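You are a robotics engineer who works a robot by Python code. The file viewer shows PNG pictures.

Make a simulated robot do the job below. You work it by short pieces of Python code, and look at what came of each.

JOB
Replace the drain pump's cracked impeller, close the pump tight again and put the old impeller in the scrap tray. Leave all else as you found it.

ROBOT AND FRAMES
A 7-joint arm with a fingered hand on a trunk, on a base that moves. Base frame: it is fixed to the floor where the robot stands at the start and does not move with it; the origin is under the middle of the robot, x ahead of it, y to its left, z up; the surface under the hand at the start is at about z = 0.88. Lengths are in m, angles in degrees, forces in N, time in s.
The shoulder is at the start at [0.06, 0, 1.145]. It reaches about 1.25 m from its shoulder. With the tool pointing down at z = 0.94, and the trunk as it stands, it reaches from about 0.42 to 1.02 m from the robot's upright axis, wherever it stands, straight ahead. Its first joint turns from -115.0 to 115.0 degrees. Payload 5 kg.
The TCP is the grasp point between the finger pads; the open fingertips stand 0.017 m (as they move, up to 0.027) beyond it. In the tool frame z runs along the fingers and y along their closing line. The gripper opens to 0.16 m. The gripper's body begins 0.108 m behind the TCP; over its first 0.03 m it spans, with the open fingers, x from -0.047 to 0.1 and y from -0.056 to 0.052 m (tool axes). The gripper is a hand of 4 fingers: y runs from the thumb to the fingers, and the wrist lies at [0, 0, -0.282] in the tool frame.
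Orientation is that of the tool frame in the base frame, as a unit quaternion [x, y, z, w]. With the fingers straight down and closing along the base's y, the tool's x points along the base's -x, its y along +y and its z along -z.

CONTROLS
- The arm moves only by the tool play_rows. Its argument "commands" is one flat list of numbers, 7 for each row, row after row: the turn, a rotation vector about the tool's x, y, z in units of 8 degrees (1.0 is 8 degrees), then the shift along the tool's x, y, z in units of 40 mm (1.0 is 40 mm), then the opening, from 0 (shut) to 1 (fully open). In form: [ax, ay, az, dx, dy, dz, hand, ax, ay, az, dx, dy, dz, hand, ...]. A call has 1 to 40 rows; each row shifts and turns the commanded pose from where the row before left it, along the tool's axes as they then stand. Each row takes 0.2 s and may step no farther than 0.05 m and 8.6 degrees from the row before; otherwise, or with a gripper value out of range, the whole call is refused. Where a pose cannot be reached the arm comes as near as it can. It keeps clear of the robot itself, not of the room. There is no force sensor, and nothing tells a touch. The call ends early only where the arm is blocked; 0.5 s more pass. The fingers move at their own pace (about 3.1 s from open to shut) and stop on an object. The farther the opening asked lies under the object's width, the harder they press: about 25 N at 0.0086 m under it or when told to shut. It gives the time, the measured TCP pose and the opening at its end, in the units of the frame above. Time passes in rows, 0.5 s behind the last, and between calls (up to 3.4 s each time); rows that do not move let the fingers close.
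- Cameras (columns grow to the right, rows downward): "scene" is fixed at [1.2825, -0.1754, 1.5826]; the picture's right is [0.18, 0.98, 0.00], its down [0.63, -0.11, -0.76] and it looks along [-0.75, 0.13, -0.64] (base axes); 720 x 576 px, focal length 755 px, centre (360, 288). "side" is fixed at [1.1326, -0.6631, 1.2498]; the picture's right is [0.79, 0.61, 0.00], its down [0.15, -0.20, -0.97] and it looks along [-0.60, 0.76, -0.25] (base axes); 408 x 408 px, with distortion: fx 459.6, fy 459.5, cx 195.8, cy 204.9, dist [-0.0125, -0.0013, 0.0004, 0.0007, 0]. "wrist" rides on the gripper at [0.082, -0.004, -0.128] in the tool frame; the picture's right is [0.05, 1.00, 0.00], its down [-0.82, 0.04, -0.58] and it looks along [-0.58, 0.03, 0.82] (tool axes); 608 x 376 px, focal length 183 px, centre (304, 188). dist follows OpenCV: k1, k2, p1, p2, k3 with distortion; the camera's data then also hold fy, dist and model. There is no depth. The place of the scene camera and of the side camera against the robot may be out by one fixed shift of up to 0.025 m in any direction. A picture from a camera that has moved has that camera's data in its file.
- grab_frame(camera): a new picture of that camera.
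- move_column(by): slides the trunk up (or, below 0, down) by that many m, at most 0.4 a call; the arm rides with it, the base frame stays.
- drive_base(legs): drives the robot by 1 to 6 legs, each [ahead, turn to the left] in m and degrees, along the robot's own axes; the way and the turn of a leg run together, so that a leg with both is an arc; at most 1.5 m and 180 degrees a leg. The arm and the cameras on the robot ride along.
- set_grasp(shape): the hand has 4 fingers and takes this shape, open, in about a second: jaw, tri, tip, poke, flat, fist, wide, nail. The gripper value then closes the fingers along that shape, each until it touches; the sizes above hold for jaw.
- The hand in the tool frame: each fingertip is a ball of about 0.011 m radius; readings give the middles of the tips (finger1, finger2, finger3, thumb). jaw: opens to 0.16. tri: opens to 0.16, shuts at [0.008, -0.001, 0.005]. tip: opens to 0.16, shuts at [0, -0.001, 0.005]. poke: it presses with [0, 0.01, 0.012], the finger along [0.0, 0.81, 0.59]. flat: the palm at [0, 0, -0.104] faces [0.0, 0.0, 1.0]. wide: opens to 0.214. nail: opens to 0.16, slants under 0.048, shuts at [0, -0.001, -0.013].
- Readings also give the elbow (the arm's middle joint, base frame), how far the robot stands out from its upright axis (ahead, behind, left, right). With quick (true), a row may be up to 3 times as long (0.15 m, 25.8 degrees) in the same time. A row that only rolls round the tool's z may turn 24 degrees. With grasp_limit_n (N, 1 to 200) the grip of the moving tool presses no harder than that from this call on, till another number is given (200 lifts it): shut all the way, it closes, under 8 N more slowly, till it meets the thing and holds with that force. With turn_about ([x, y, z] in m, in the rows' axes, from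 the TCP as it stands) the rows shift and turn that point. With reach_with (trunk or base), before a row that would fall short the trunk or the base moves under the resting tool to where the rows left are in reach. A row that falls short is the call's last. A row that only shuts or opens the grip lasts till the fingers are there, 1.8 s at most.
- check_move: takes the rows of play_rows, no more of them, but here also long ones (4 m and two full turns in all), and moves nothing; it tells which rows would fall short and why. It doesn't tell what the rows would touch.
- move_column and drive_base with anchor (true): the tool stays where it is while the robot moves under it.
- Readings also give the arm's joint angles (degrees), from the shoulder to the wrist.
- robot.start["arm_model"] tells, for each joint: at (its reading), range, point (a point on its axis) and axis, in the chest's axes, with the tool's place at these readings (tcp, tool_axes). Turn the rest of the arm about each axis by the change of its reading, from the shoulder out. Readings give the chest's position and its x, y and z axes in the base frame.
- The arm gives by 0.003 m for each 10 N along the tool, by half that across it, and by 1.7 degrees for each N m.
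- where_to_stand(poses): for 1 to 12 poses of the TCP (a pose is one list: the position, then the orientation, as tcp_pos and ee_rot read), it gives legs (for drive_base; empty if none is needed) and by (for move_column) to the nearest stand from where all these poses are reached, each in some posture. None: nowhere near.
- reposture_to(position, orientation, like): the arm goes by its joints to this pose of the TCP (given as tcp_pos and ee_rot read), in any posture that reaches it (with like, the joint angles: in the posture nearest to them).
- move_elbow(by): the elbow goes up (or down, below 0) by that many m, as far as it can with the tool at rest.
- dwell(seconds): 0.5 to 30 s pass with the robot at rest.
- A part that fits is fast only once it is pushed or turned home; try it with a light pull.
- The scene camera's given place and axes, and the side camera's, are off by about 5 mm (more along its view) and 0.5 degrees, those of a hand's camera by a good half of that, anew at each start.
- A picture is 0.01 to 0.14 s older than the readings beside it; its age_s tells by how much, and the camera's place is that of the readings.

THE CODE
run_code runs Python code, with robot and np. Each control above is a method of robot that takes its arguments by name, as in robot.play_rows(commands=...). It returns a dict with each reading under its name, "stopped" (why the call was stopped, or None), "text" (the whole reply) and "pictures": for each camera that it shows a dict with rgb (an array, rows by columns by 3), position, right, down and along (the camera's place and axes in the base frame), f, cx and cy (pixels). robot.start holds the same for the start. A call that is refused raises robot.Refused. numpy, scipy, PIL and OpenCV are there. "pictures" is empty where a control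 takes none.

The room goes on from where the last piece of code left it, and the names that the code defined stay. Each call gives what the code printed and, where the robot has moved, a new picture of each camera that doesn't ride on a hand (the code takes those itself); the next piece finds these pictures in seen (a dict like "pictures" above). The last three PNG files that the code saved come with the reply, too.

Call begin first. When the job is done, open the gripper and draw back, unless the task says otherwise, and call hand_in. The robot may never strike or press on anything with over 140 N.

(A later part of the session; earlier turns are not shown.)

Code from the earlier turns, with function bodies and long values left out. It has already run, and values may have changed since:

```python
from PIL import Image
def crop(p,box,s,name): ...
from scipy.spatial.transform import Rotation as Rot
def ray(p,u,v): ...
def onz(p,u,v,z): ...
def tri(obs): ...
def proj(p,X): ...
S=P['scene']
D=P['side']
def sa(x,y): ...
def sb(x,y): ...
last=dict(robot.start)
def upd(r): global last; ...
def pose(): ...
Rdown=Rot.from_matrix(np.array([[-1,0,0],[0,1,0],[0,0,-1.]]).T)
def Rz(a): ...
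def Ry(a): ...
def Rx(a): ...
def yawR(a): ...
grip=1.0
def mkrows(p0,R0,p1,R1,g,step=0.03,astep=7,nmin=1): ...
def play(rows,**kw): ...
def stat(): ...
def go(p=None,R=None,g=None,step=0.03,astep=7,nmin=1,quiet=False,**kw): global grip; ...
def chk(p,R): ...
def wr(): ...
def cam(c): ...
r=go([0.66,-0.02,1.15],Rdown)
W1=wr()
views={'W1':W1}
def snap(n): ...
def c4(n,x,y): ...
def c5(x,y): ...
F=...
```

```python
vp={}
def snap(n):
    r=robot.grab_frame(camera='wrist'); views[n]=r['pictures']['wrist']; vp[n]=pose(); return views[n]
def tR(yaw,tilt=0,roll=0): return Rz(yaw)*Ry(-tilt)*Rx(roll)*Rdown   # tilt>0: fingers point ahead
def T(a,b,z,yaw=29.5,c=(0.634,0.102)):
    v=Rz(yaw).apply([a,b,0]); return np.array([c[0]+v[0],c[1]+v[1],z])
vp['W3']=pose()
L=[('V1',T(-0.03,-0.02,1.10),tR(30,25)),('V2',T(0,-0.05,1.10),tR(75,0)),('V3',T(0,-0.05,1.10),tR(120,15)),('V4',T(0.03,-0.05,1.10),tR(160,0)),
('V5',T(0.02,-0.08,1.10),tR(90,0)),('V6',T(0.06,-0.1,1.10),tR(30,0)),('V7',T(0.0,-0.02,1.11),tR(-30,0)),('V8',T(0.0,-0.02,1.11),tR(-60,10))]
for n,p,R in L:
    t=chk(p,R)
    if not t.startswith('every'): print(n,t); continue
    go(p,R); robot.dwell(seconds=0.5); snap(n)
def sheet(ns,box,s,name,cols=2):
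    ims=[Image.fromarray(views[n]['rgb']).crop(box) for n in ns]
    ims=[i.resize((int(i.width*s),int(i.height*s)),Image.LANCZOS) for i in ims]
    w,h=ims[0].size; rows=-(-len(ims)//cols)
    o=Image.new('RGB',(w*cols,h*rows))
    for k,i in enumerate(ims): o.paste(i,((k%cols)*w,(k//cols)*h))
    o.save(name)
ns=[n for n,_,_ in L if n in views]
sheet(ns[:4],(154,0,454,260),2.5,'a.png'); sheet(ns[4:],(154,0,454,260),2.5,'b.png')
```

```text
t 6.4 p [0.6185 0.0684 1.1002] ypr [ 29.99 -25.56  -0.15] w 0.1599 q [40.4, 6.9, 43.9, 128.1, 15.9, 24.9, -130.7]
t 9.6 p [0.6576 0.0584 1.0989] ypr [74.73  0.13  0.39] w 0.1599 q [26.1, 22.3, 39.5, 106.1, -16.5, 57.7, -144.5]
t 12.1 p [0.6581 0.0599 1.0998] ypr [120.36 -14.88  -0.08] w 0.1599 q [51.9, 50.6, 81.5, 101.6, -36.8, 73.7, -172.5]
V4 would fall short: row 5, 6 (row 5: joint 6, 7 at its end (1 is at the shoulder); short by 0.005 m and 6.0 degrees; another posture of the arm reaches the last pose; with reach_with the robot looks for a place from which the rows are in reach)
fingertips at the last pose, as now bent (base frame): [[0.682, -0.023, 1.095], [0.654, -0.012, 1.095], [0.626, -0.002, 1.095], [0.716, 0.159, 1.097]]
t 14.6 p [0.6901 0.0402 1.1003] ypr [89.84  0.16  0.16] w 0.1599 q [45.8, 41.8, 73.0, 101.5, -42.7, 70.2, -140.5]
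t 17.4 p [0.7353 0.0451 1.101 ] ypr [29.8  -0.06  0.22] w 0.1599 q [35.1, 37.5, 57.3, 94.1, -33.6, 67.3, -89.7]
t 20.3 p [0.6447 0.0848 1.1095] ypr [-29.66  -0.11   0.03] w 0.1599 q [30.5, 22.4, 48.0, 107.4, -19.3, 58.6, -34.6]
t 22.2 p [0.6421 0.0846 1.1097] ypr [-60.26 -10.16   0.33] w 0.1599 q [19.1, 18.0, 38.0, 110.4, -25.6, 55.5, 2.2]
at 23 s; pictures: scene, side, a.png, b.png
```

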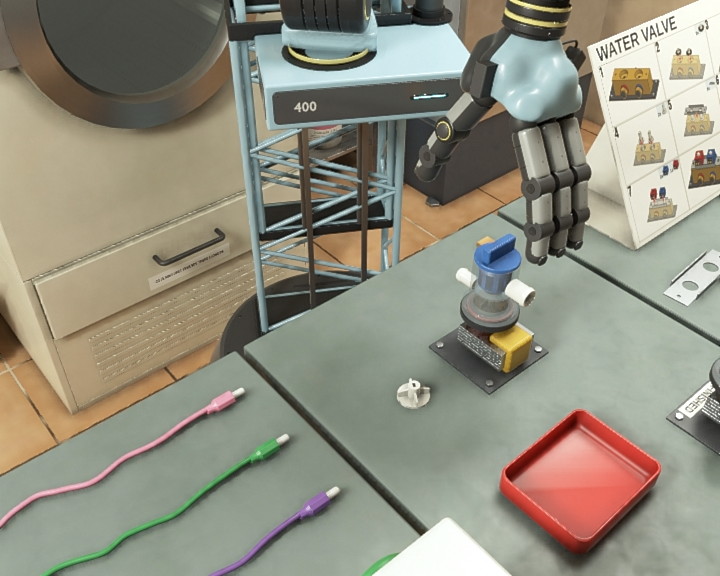

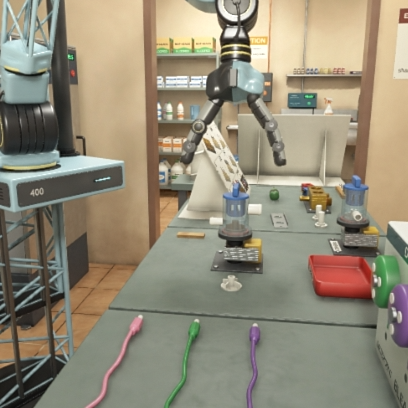

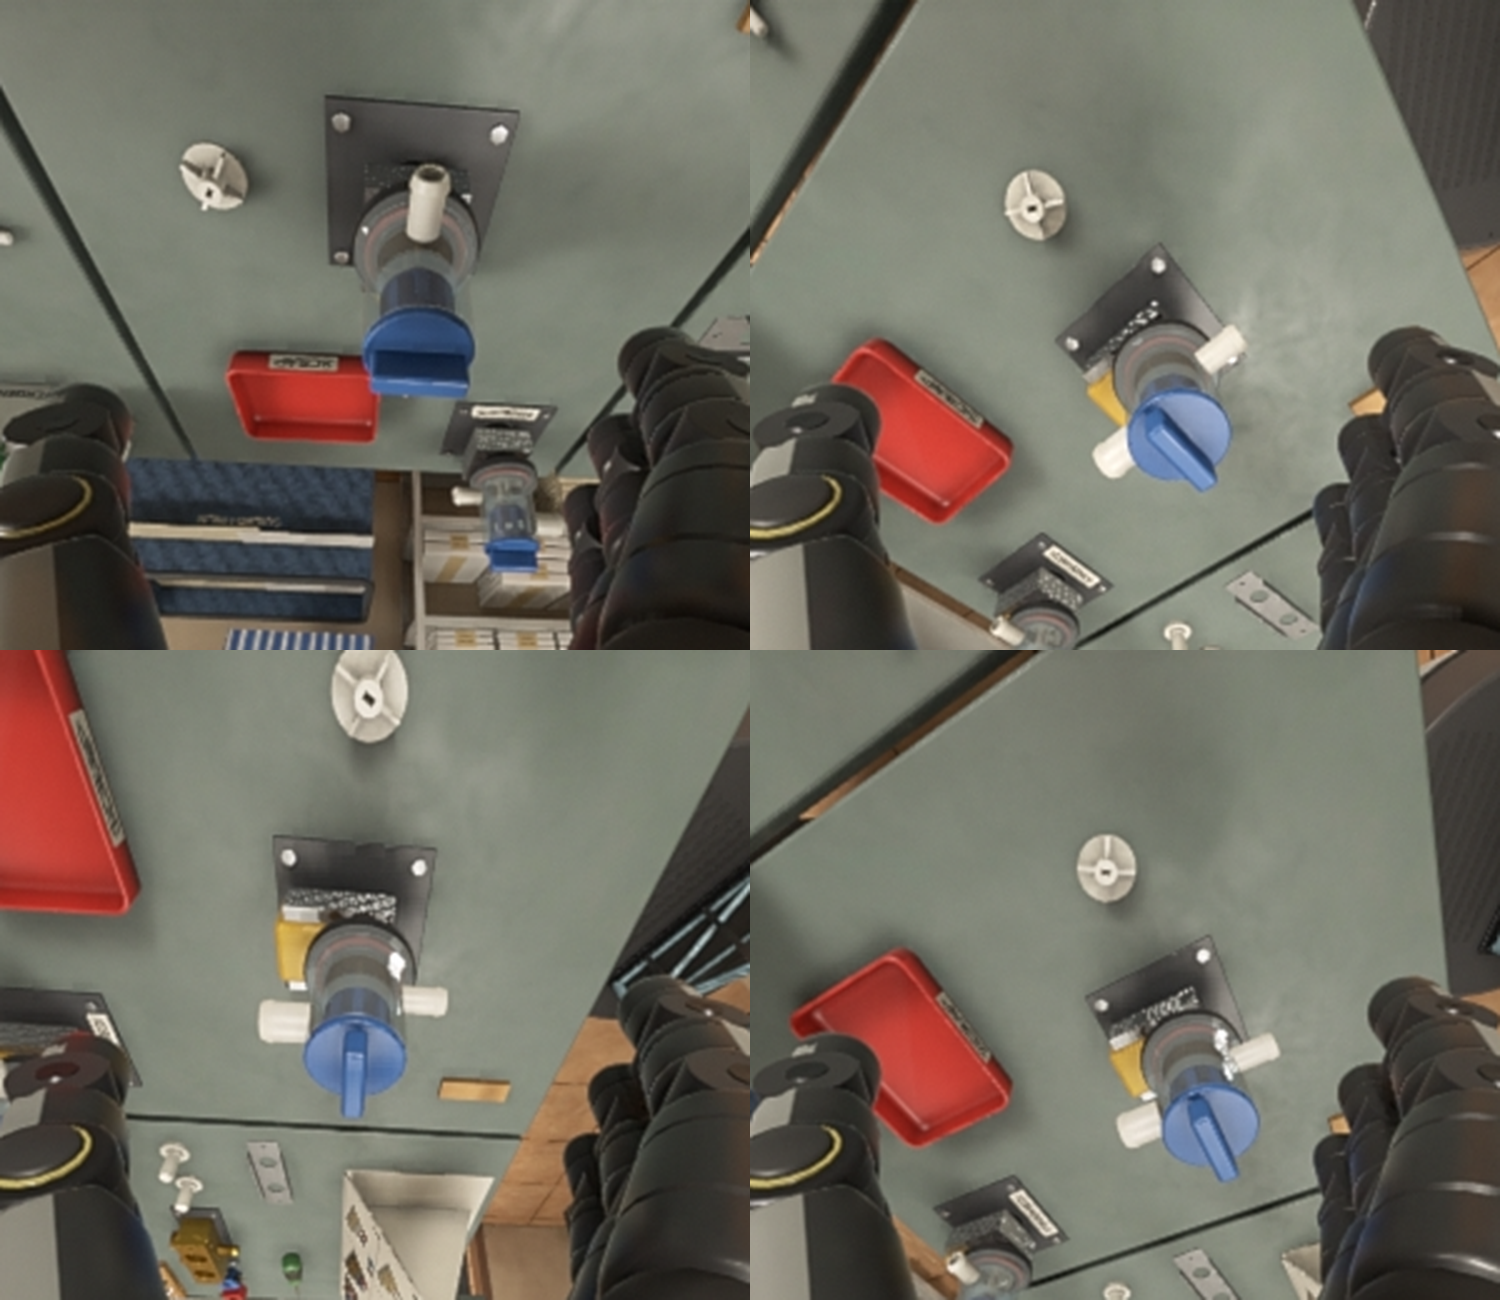

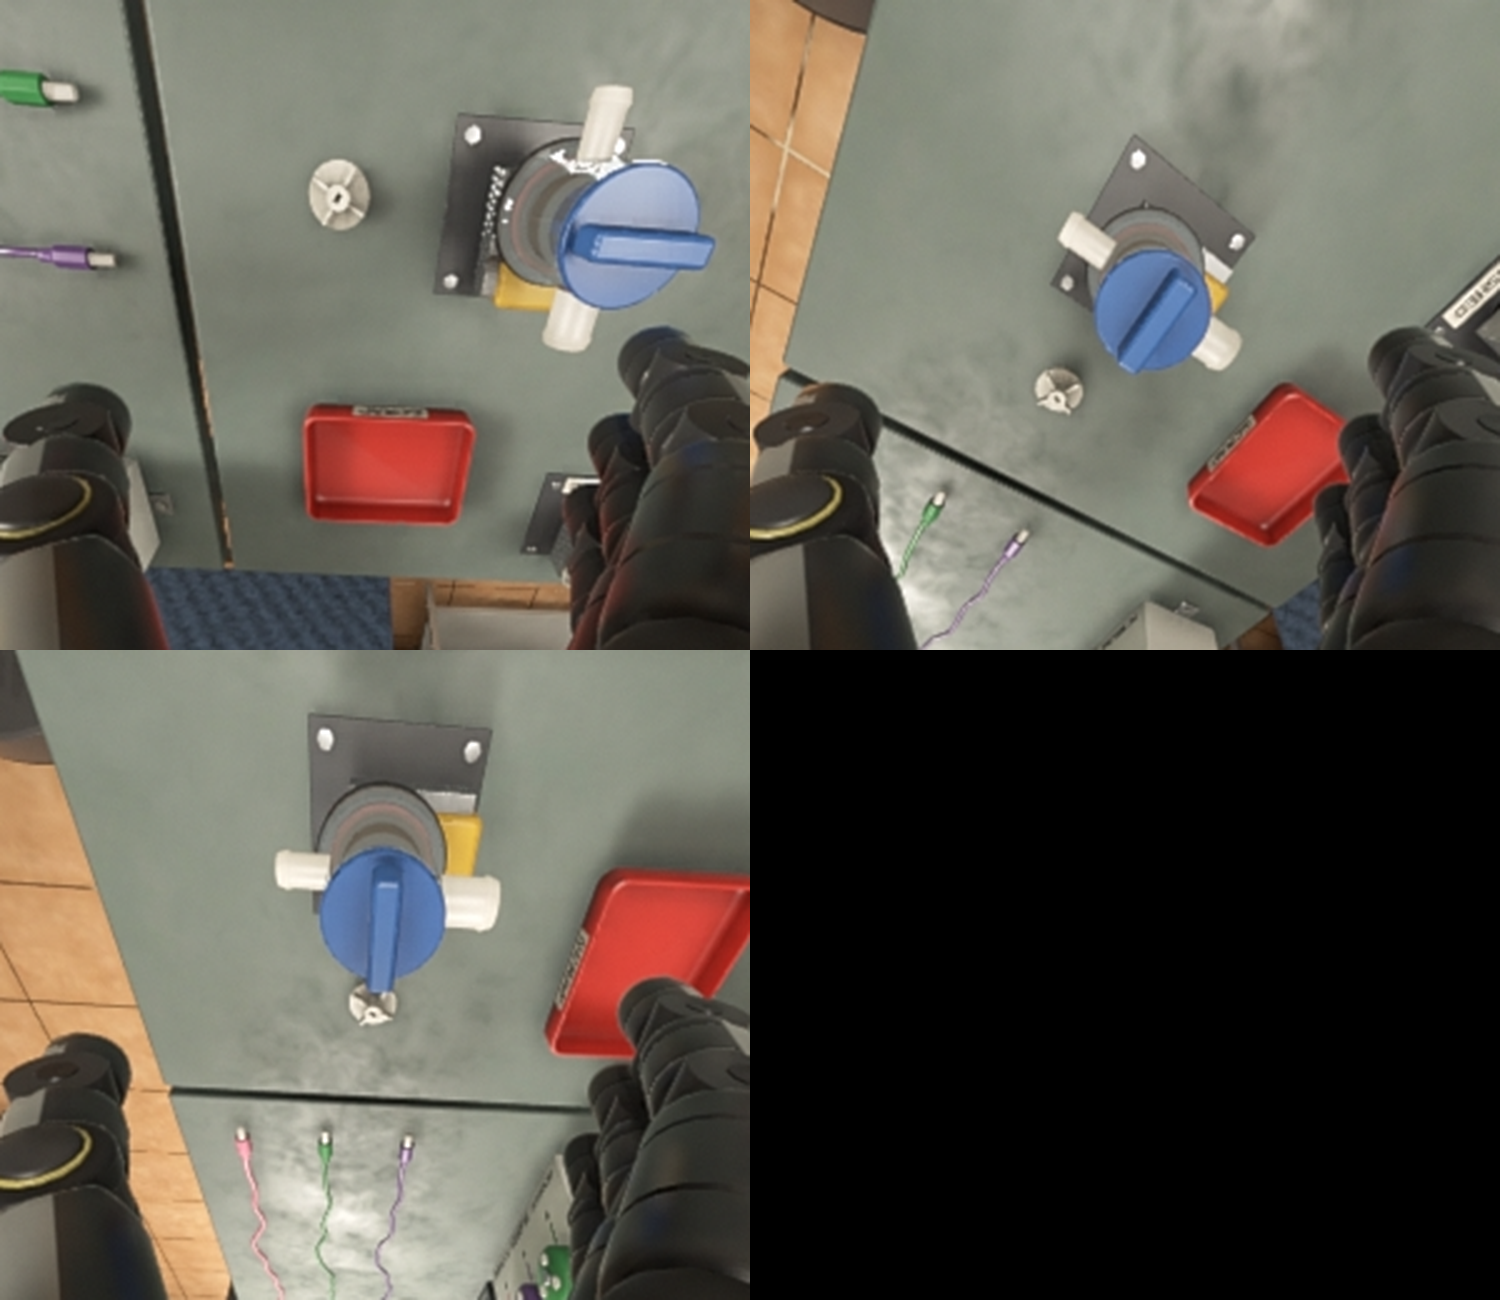

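```python
from scipy.optimize import least_squares
obs=[]
def add(n,k,u,v): obs.append((n,k,u,v))
def adds(n,ox,oy,d):
    for k,(x,y) in d.items(): add(n,k,154+(x-ox)/2.5,(y-oy)/2.5)
adds('V1',0,0,dict(boltA=(341,121),boltB=(499,133),boltC=(342,257),imp=(208,193),cA=(325,95),cB=(519,111)))
adds('V2',750,0,dict(boltA=(1158,264),boltC=(1072,343),imp=(1032,208),cA=(1161,242),cC=(1056,343)))
adds('V3',0,650,dict(boltC=(289,857),boltA=(419,867),imp=(369,698),cC=(273,835),cA=(437,848)))
adds('V5',750,650,dict(boltA=(1203,956),boltC=(1101,1004),imp=(1106,872),cA=(1210,935),cC=(1086,996)))
adds('V6',0,0,dict(boltA=(473,134),boltC=(450,281),imp=(338,198),cA=(459,114),cC=(433,294)))
adds('V7',750,0,dict(boltB=(1138,158),boltD=(1237,241),boltA=(1067,283),imp=(1057,399),cB=(1135,134),cD=(1255,236),cA=(1050,287)))
adds('V8',0,650,dict(boltB=(325,739),boltD=(473,750),cB=(308,713),cD=(492,729),imp=(372,1015)))
for k,o in F.items():
    if k=='handle': continue
    for n,(p,u,v) in zip(['W2','W3','W1'],o): add(n,k,u+.5,v+.5)
add('W3','boltD',154+705/4,466/4)
keys=sorted(set(o[1] for o in obs))
def corr(p,c):
    M=np.array([p['right'],p['down'],p['along']]).T
    U,_,Vt=np.linalg.svd(M);M=U@Vt
    M2=M@Rot.from_rotvec(c[:3]).as_matrix()
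    q=dict(p);q['position']=p['position']+M@c[3:6];q['right'],q['down'],q['along']=M2.T
    if len(c)>6: q['f']=p['f']*(1+c[6])
    return q
X0={k:tri([(views[n],u,v) for n,kk,u,v in obs if kk==k])[0] for k in keys}
def res(x):
    c=x[:7];X=dict(zip(keys,x[7:].reshape(-1,3)));cs={n:corr(views[n],c) for n in set(o[0] for o in obs)}
    out=[(proj(cs[n],X[k])-[u,v])/0.4 for n,k,u,v in obs]
    return np.concatenate(out+[c[:3]/0.008,c[3:6]/0.004,[c[6]/0.002]])
x0=np.concatenate([np.zeros(7)]+[X0[k] for k in keys])
s=least_squares(res,x0,x_scale=0.001)
print('rms',np.sqrt(np.mean(res(x0)[:-7]**2))*.4,np.sqrt(np.mean(s.fun[:-7]**2))*.4)
CW=s.x[:7];print(np.degrees(CW[:3]),CW[3:]); cov=np.linalg.inv(s.jac.T@s.jac);print(np.sqrt(np.diag(cov))[:13])
XF=dict(zip(keys,s.x[7:].reshape(-1,3)))
for k in keys: print(k,XF[k])
for o,e in zip(obs,s.fun[:-7].reshape(-1,2)*.4):
    if np.abs(e).max()>0.6: print(o,e)
```

```text
rms 1.320548851506997 0.3816336514355655
[-0.4716  0.3965 -0.5219] [ 0.0033 -0.0007 -0.0021  0.0002]
[0.0036 0.0026 0.0024 0.0011 0.0014 0.0008 0.0019 0.0003 0.0003 0.0009 0.0003 0.0003 0.0012]
boltA [0.6273 0.0511 0.8869]
boltB [0.5822 0.1286 0.8873]
boltC [0.7003 0.0929 0.8887]
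boltD [0.6545 0.1707 0.8917]
cA [0.6236 0.0382 0.8819]
cB [0.5694 0.1322 0.8821]
cC [0.7139 0.0902 0.8834]
cD [0.6583 0.1835 0.8867]
imp [0.6996 0.0003 0.9011]
('V1', 'cB', 361.6, 44.4) [0.6373 0.2697]
('V2', 'cC', 276.4, 137.2) [-0.1338 -0.9283]
('V3', 'boltC', 269.6, 82.8) [-0.0587 -0.6575]
('V3', 'boltA', 321.6, 86.8) [ 0.3857 -0.6229]
('V5', 'cC', 288.4, 138.4) [-0.3967  0.91  ]
('V6', 'cC', 327.2, 117.6) [ 0.6099 -0.2941]
('V7', 'boltB', 309.2, 63.2) [-0.7258  0.5018]
('V7', 'cB', 308.0, 53.6) [-0.9917 -0.1184]
('V7', 'cA', 274.0, 114.8) [-0.1254 -0.9758]
('V8', 'boltB', 284.0, 35.6) [-0.1119 -0.7459]
('W2', 'boltA', 288.25, 76.5) [0.6379 0.1211]
('W3', 'cA', 275.25, 48.0) [-0.6275  0.7551]
('W3', 'cB', 344.5, 54.0) [-0.6331  0.2756]
('W2', 'cC', 283.25, 127.75) [ 0.6532 -0.5492]
('W3', 'imp', 230.25, 81.25) [-0.682   0.2387]
at 23 s; pictures: none, as the robot has not moved
```

```python
fobs=[]
def fa(k,x,y): fobs.append(('S',k,380+x/4.5,210+y/4.5))
def fb(k,x,y): fobs.append(('D',k,180+x/4.5,160+y/4.5))
for k,a in dict(imp=(153,786),cC=(491,829),cA=(220,616),cD=(760,638),boltC=(492,776),boltA=(268,605),boltD=(712,625)).items(): fa(k,*a)
for k,a in dict(imp=(231,524),cC=(372,507),cA=(138,497),boltC=(351,489),boltA=(161,478),boltB=(183,411)).items(): fb(k,*a)
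vn=sorted(set(o[0] for o in obs))
def unpack(x):
    c=x[:7];cS=x[7:13];cD=x[13:19]
    cx,cy,yaw,hx,hy,inset,zc,zb=x[19:27]
    X={'imp':x[27:30]}
    for k,(a,b) in dict(A=(-1,-1),B=(-1,1),C=(1,-1),D=(1,1)).items():
        X['c'+k]=T(a*hx,b*hy,zc,np.degrees(yaw),(cx,cy));X['bolt'+k]=T(a*(hx-inset),b*(hy-inset),zb,np.degrees(yaw),(cx,cy))
    pv=x[30:].reshape(-1,6)
    return c,cS,cD,X,pv
def res2(x):
    c,cS,cD,X,pv=unpack(x)
    cs={n:corr(corr(views[n],pv[i]),c) for i,n in enumerate(vn)};cs['S']=corr(S,cS);cs['D']=corr(D,cD)
    out=[(proj(cs[n],X[k])-[u,v])/0.35 for n,k,u,v in obs+fobs]
    return np.concatenate(out+[c[:3]/0.008,c[3:6]/0.004,[c[6]/0.002],cS[:3]/.009,cS[3:]/.02,cD[:3]/.009,cD[3:]/.02,(pv[:,:3]/0.0015).ravel(),(pv[:,3:]/0.0004).ravel()])
x0=np.concatenate([CW,np.zeros(12),[0.641,0.111,np.radians(30),0.052,0.054,0.01,0.883,0.888],XF['imp'],np.zeros(6*len(vn))])
s=least_squares(res2,x0,x_scale=0.001)
CW,CS,CD,XF,pv=unpack(s.x)
no=len(obs+fobs);print('rms',np.sqrt(np.mean(s.fun[:2*no]**2))*.35)
print(np.degrees(CW[:3]),CW[3:]);print(CS,CD);print(s.x[19:30],np.degrees(s.x[21]))
cov=np.linalg.inv(s.jac.T@s.jac);print(np.sqrt(np.diag(cov))[:30])
Sc=corr(S,CS);Dc=corr(D,CD);print(Sc['position']-S['position'],Dc['position']-D['position'])
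def cw(p): return corr(p,CW)
PC=s.x[19:21].copy();PY=np.degrees(s.x[21])
def sa(x,y): return (Sc,380+x/4.5,210+y/4.5)
def sb(x,y): return (Dc,180+x/4.5,160+y/4.5)
for n,a,b in [('handle top',(540,145),(254,107)),('inlet',(675,398),(368,220)),('outlet',(358,285),(135,273))]:
    X,e=tri([sa(*a),sb(*b)]);print(n,X,e,Rz(-PY).apply(X-[*PC,0]))
```

```text
rms 0.24798799076274605
[ 0.0318  0.3458 -0.1562] [ 0.0028  0.0022 -0.0009 -0.0006]
[-0.0039 -0.0022  0.0027  0.0088  0.0142  0.0164] [ 0.0027 -0.0082  0.003   0.007   0.0123  0.0006]
[0.6416 0.1114 0.517  0.052  0.0546 0.0096 0.8824 0.8872 0.6992 0.0001 0.9008] 29.623650248179988
[0.0042 0.0037 0.0037 0.0014 0.0018 0.0016 0.0019 0.0055 0.0054 0.0038 0.005  0.0053 0.005  0.0054 0.0055 0.0058 0.0053 0.0055 0.0072 0.0003 0.0004
 0.0037 0.0003 0.0003 0.0001 0.0016 0.0016 0.0004 0.0005 0.0016]
[-0.0018  0.0092 -0.0214] [ 0.0071  0.0024 -0.012 ]
handle top [0.6373 0.1073 1.0501] [0.0008820771821503809, 0.0008820771821502418] [-0.0057 -0.0014  1.0501]
inlet [0.6817 0.1344 0.9993] [0.0003338061124235651, 0.0003338061124235788] [0.0463 0.0002 0.9993]
outlet [0.5903 0.0805 0.9705] [0.00042109655741964157, 0.00042109655741972673] [-0.0599 -0.0015  0.9705]
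at 23 s; pictures: none, as the robot has not moved
```

```python
from PIL import ImageDraw
def TP(a,b,z): return T(a,b,z,PY,PC)
def circ(c,r,z,n=48):
    t=np.linspace(0,2*np.pi,n+1); return np.stack([c[0]+r*np.cos(t),c[1]+r*np.sin(t),z+0*t],1)
def ov(p,center,half,s,lines=(),pts=(),enh=None):
    uv=proj(p,center) if len(center)==3 else center
    hx,hy=(half,half) if np.isscalar(half) else half
    x0,y0=int(uv[0]-hx),int(uv[1]-hy)
    im=Image.fromarray(p['rgb']).crop((x0,y0,x0+2*hx,y0+2*hy)).resize((int(2*hx*s),int(2*hy*s)),Image.BICUBIC)
    if enh:
        a=np.asarray(im).astype(float);a=(a-enh[0])/(enh[1]-enh[0])*255;im=Image.fromarray(a.clip(0,255).astype('uint8'))
    d=ImageDraw.Draw(im);cols=['red','yellow','lime','cyan','magenta','orange','white']
    for i,L in enumerate(lines):
        q=(proj(p,L)-[x0,y0])*s; d.line([tuple(a) for a in q],fill=cols[i%7],width=1)
    for i,X in enumerate(pts):
        q=(proj(p,X)-[x0,y0])*s; d.line([(q[0]-6,q[1]),(q[0]+6,q[1])],fill=cols[i%7]);d.line([(q[0],q[1]-6),(q[0],q[1]+6)],fill=cols[i%7])
    im.info['o']=(x0,y0,s)
    return im
def tile(ims,name,cols=2):
    w=max(i.width for i in ims);h=max(i.height for i in ims);rows=-(-len(ims)//cols)
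    o=Image.new('RGB',(w*min(cols,len(ims)),h*rows))
    for k,i in enumerate(ims): o.paste(i,((k%cols)*w,(k//cols)*h))
    o.save(name)
AX=TP(-0.005,0,0)[:2];print(AX)
Ls=[circ(AX,0.026,1.03),circ(AX,0.034,0.952),circ(AX,0.034,0.942),circ(AX,0.026,0.957)]
tile([ov(Sc,[*AX,0.98],70,6,Ls),ov(Dc,[*AX,0.98],47,9,Ls)],'a.png')
tile([ov(cw(views[n]),[*AX,0.99],55,5,Ls) for n in ['W3','V1','V3','V6','V7','V8']],'b.png',3)
```

```text
[0.6372 0.1089]
at 23 s; pictures: a.png, b.png
```

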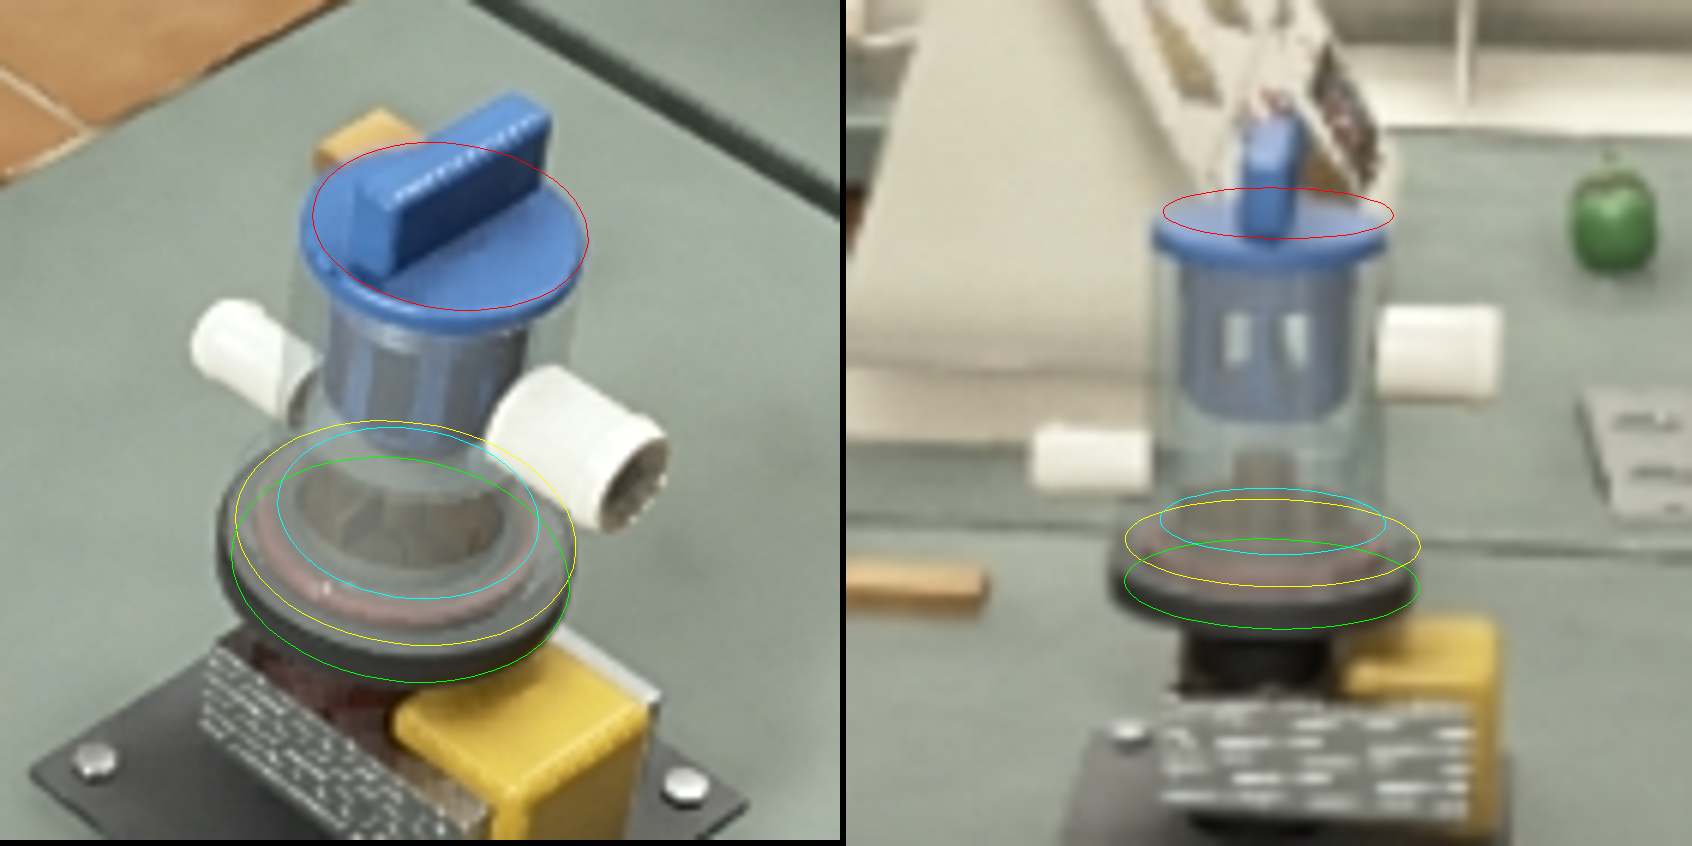

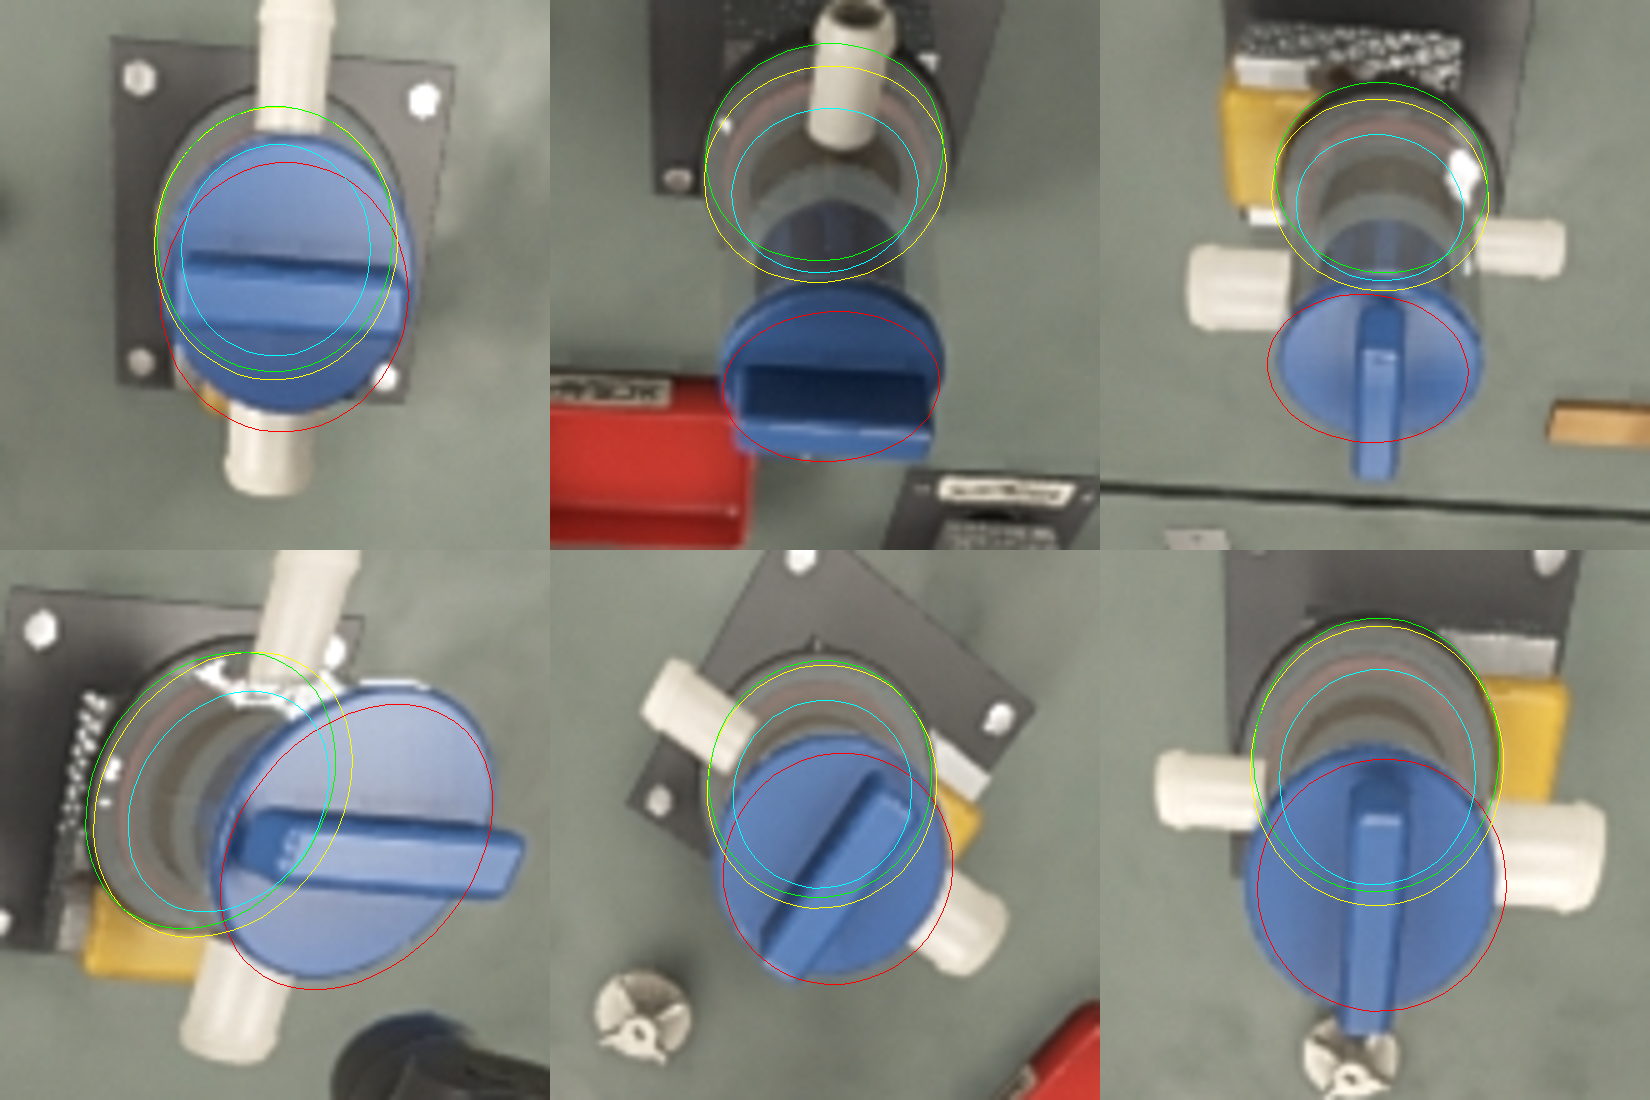

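```python
AX=TP(-0.0075,0,0)[:2];print(AX)
go(TP(0.0,-0.05,1.14),yawR(PY))
ims=[]
for sh in ['tri','tip','nail','jaw']:
    upd(robot.set_grasp(shape=sh)); print(sh,last['width'],last['fingertips'])
    for g in [0.5,0.33,0.07]:
        go(g=g,quiet=True); print('  ',g,last['width'],last['fingertips'])
        if g<0.4: 
            ims.append(ov(cam('scene'),pose()[0]+[0,0,0.04],95,2))
tile(ims,'a.png',4)
go(g=0.7)
```

```text
[0.6351 0.1077]
t 25.8 p [0.6685 0.0678 1.1405] ypr [29.66  0.36 -0.02] w 0.1599 q [39.2, 28.3, 60.6, 101.9, -26.9, 66.3, -89.8]
tri 0.1599 [[0.03, 0.0899, 0.0063], [0.0, 0.0898, 0.0056], [-0.0306, 0.1235, -0.0133], [0.0, -0.093, 0.0047]]
   0.5 0.0792 [[0.03, 0.0506, 0.0069], [-0.0003, 0.0501, 0.0061], [-0.0301, 0.1245, -0.0149], [0.0003, -0.0513, 0.0045]]
   0.33 0.054 [[0.0307, 0.0364, 0.006], [-0.0005, 0.0375, 0.0058], [-0.0301, 0.1253, -0.0159], [0.001, -0.0395, 0.0042]]
   0.07 0.0111 [[0.0298, 0.0126, 0.0053], [-0.0007, 0.0134, 0.0042], [-0.0299, 0.1228, -0.0145], [-0.0002, -0.0149, 0.0019]]
tip 0.1602 [[0.0295, 0.121, -0.0116], [0.0001, 0.0884, 0.007], [-0.0295, 0.1218, -0.0119], [-0.0007, -0.0883, 0.0059]]
   0.5 0.0802 [[0.0299, 0.1191, -0.0107], [0.0002, 0.0496, 0.0058], [-0.0296, 0.1174, -0.0078], [0.0008, -0.053, 0.0042]]
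   0.33 0.0532 [[0.0302, 0.1212, -0.013], [-0.0007, 0.0375, 0.0058], [-0.0304, 0.1203, -0.0098], [-0.0001, -0.0401, 0.004]]
   0.07 0.0124 [[0.0294, 0.1218, -0.0122], [-0.0001, 0.0161, 0.0061], [-0.0307, 0.1238, -0.0138], [-0.0004, -0.0181, 0.0041]]
nail 0.1599 [[0.0294, 0.1218, -0.0122], [0.0002, 0.0894, 0.0069], [-0.0308, 0.1251, -0.015], [-0.0002, -0.089, 0.0057]]
   0.5 0.0806 [[0.0298, 0.1242, -0.0147], [-0.0003, 0.0494, 0.0072], [-0.0298, 0.1249, -0.0149], [-0.0002, -0.0541, 0.0036]]
   0.33 0.0526 [[0.0303, 0.1251, -0.015], [0.0002, 0.0357, -0.0094], [-0.0301, 0.1252, -0.0153], [-0.0001, -0.0385, -0.0088]]
   0.07 0.0124 [[0.0301, 0.1228, -0.0128], [0.0003, 0.0137, -0.0128], [-0.0301, 0.1252, -0.0153], [-0.0003, -0.0193, -0.0139]]
jaw 0.1597 [[0.0297, 0.0931, 0.0055], [-0.0007, 0.087, 0.0073], [-0.0303, 0.0911, 0.0064], [0.0003, -0.0905, 0.0051]]
   0.5 0.0789 [[0.0304, 0.0499, 0.0062], [0.0002, 0.0504, 0.0064], [-0.0301, 0.0507, 0.0059], [0.0004, -0.0529, 0.0033]]
   0.33 0.0534 [[0.0302, 0.037, 0.0054], [-0.0003, 0.0369, 0.0057], [-0.0296, 0.0371, 0.006], [0.0002, -0.0393, 0.0041]]
   0.07 0.0122 [[0.0296, 0.0151, 0.0057], [-0.0008, 0.0144, 0.0054], [-0.0298, 0.0161, 0.0061], [-0.0002, -0.0165, 0.0032]]
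t 54.8 p [0.6686 0.0678 1.1404] ypr [29.55  0.36 -0.02] w 0.1103 q [39.2, 28.2, 60.6, 101.9, -26.9, 66.3, -89.7]
at 55 s; pictures: scene, side, a.png
```

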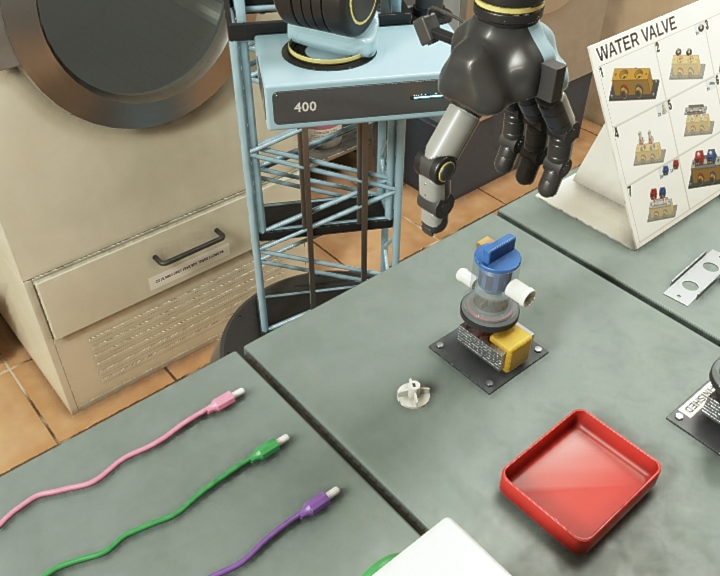

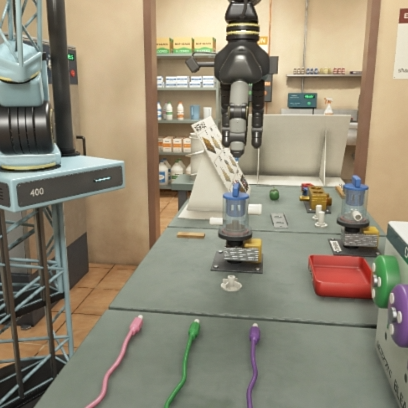

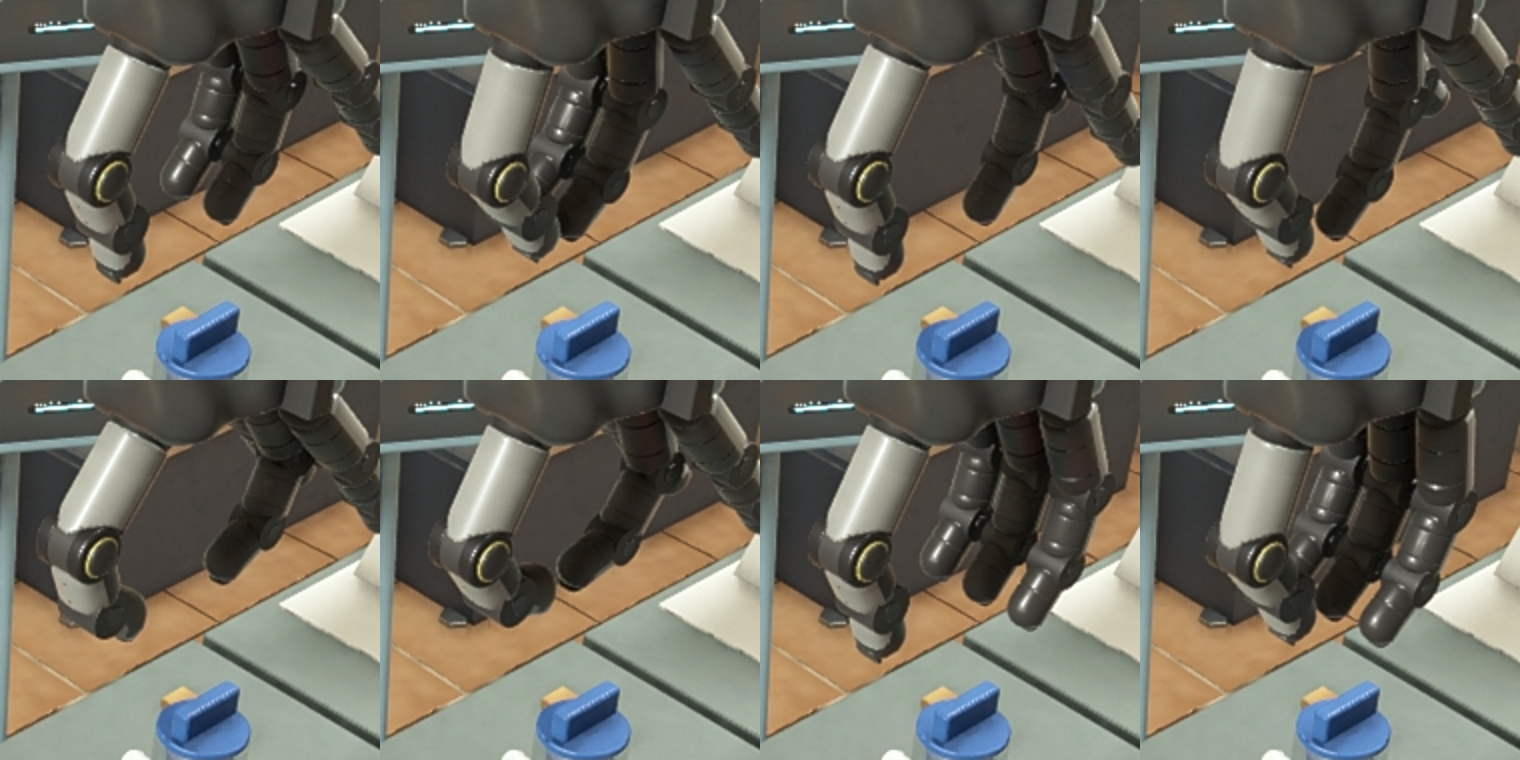

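```python
def tips():
    p,R=pose(); return p+R.apply(np.array(last['fingertips']))
def fix(p): # calibrated fixed cameras
    return corr(p,CD if 'dist' in p else CS)
def goc(p,R,n=2,tol=0.0006,**kw):
    go(p,R,quiet=True,**kw)
    stat()
def ball(c,p,r=0.011):
    t=np.linspace(0,2*np.pi,25); return c+r*(np.outer(np.cos(t),p['right'])+np.outer(np.sin(t),p['down']))
def look(center,lines=(),showtips=True,hs=70,hd=47,hw=75,name='a.png'):
    global LS,LD,LW
    LS=fix(cam('scene'));LD=fix(cam('side'));LW=cw(wr())
    ims=[]
    for p,h in((LS,hs),(LD,hd),(LW,hw)):
        L=list(lines)+([ball(t,p) for t in tips()] if showtips else [])
        ims.append(ov(p,center,h,320/h,L))
    tile(ims,name,3)
go([*AX,1.10],yawR(PY),g=0.7)
go([*AX,1.0],yawR(PY),step=0.015)
look([*AX,1.0],[circ(AX,0.027,1.027)])
crop(LW,(0,0,608,376),2.5,'b.png')
```

```text
t 55.9 p [0.6333 0.1082 1.0999] ypr [29.66 -0.22 -0.06] w 0.1103 q [36.7, 27.0, 60.3, 109.1, -27.3, 59.5, -84.3]
t 57.8 p [0.6351 0.1083 0.9996] ypr [30.02 -0.25  0.05] w 0.1103 q [31.3, 34.0, 53.9, 113.3, -35.5, 50.8, -78.4]
at 58 s; pictures: scene, side, a.png, b.png
```

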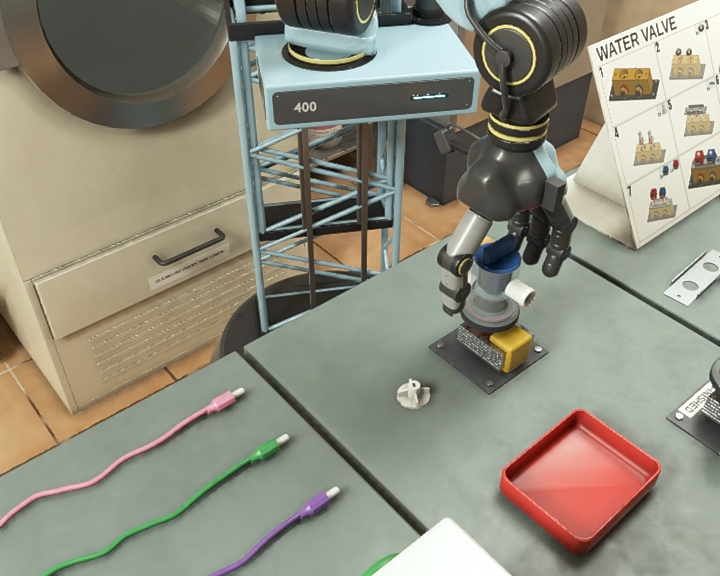

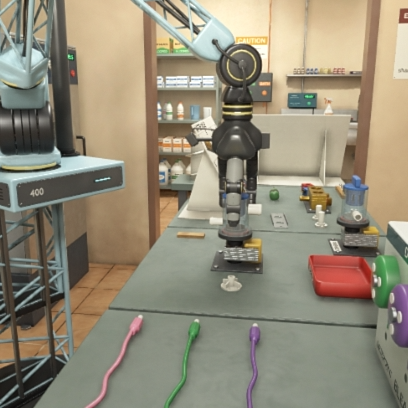

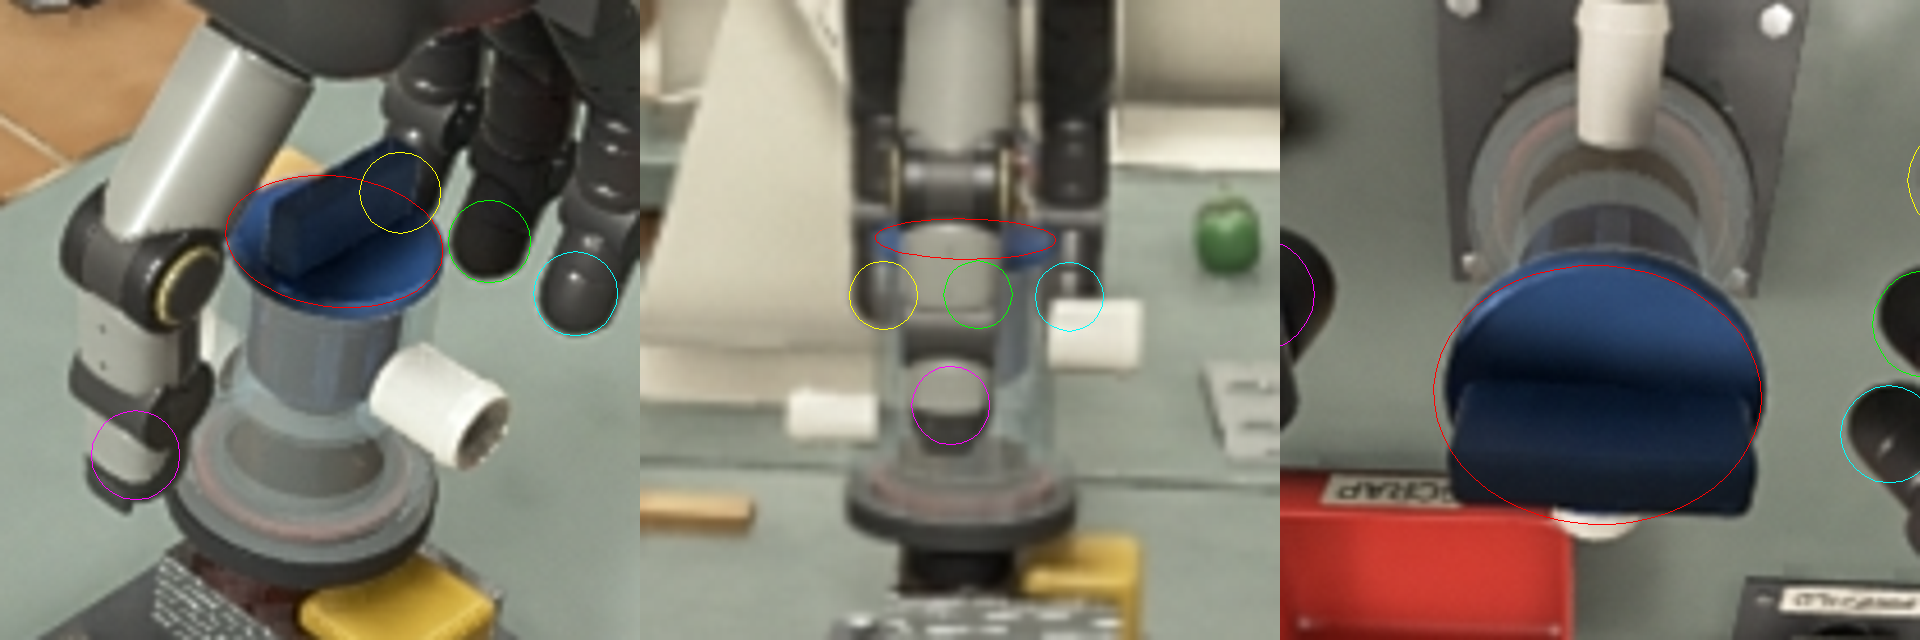

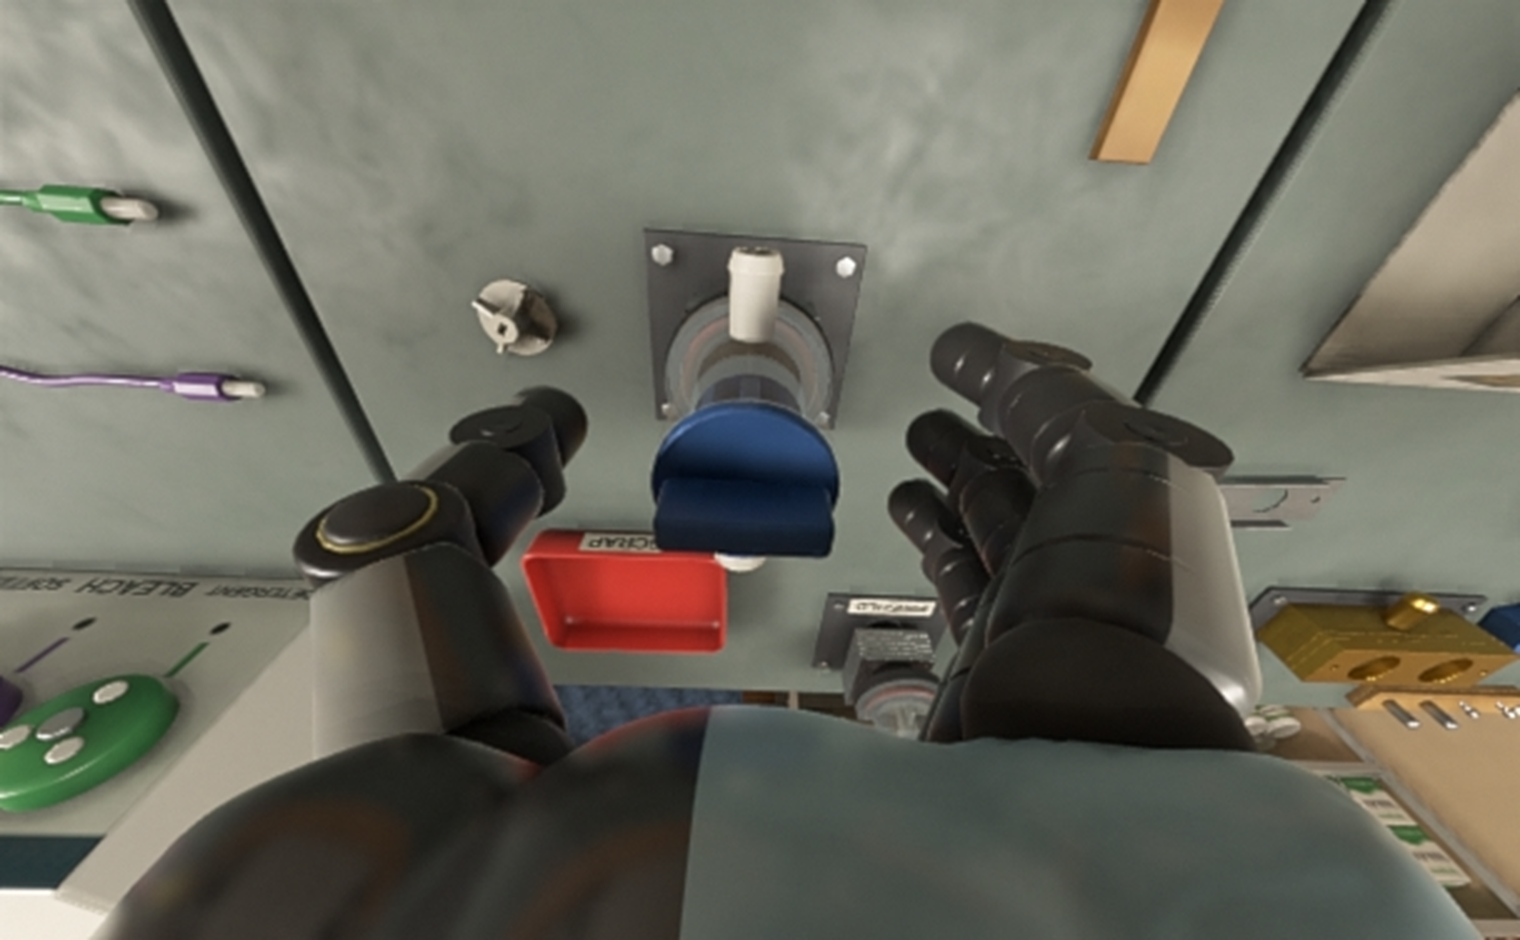

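```python
def rel(dp=(0,0,0),dyaw=0,g=None,n=1,**kw):
    # relative move in base axes, turn about the vertical, in n rows
    global grip
    if g is not None: grip=g
    p0,R0=pose()
    r=play(mkrows(p0,R0,p0+np.array(dp,float),Rz(dyaw)*R0,grip,0.03,7,n),**kw); stat(); return r
def hold(g,n=1,**kw):
    global grip
    grip=g; r=play([[0,0,0,0,0,0,g]]*n,**kw); stat(); print(last['fingertips']); return r
rel(Rz(PY).apply([0,0.001,-0.002]))
hold(0.42)
hold(0.0,3)
look([*AX,1.0],[circ(AX,0.027,1.027)],name='a.png')
rel(dyaw=10,n=5)
print(last['fingertips'])
look([*AX,1.0],[circ(AX,0.027,1.027)],name='b.png')
```

```text
t 58.3 p [0.6349 0.1095 0.9985] ypr [30.02 -0.25  0.05] w 0.1103 q [31.2, 34.1, 53.8, 113.3, -35.6, 50.6, -78.3]
t 60.2 p [0.6348 0.1096 0.9985] ypr [30.02 -0.25  0.05] w 0.0668 q [31.2, 34.1, 53.8, 113.3, -35.6, 50.6, -78.3]
[[0.0298, 0.0444, 0.0057], [0.0008, 0.044, 0.005], [-0.0295, 0.0439, 0.006], [-0.0003, -0.0461, 0.004]]
t 61.9 p [0.6348 0.1095 0.9986] ypr [30.02 -0.25  0.05] w 0.0434 q [31.2, 34.1, 53.8, 113.3, -35.6, 50.6, -78.3]
[[0.0307, 0.0222, 0.0063], [-0.0007, 0.0368, 0.0069], [-0.0296, 0.0221, 0.0059], [0.0003, -0.0402, 0.0039]]
t 63.2 p [0.6363 0.1075 0.9967] ypr [38.9  -0.22  0.29] w 0.0384 q [32.6, 35.2, 55.7, 113.4, -37.2, 51.4, -86.1]
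[[0.0302, 0.0161, 0.0047], [-0.0004, 0.0356, 0.0056], [-0.0302, 0.0171, 0.0065], [0.0003, -0.0372, 0.0043]]
at 63 s; pictures: scene, side, a.png, b.png
```

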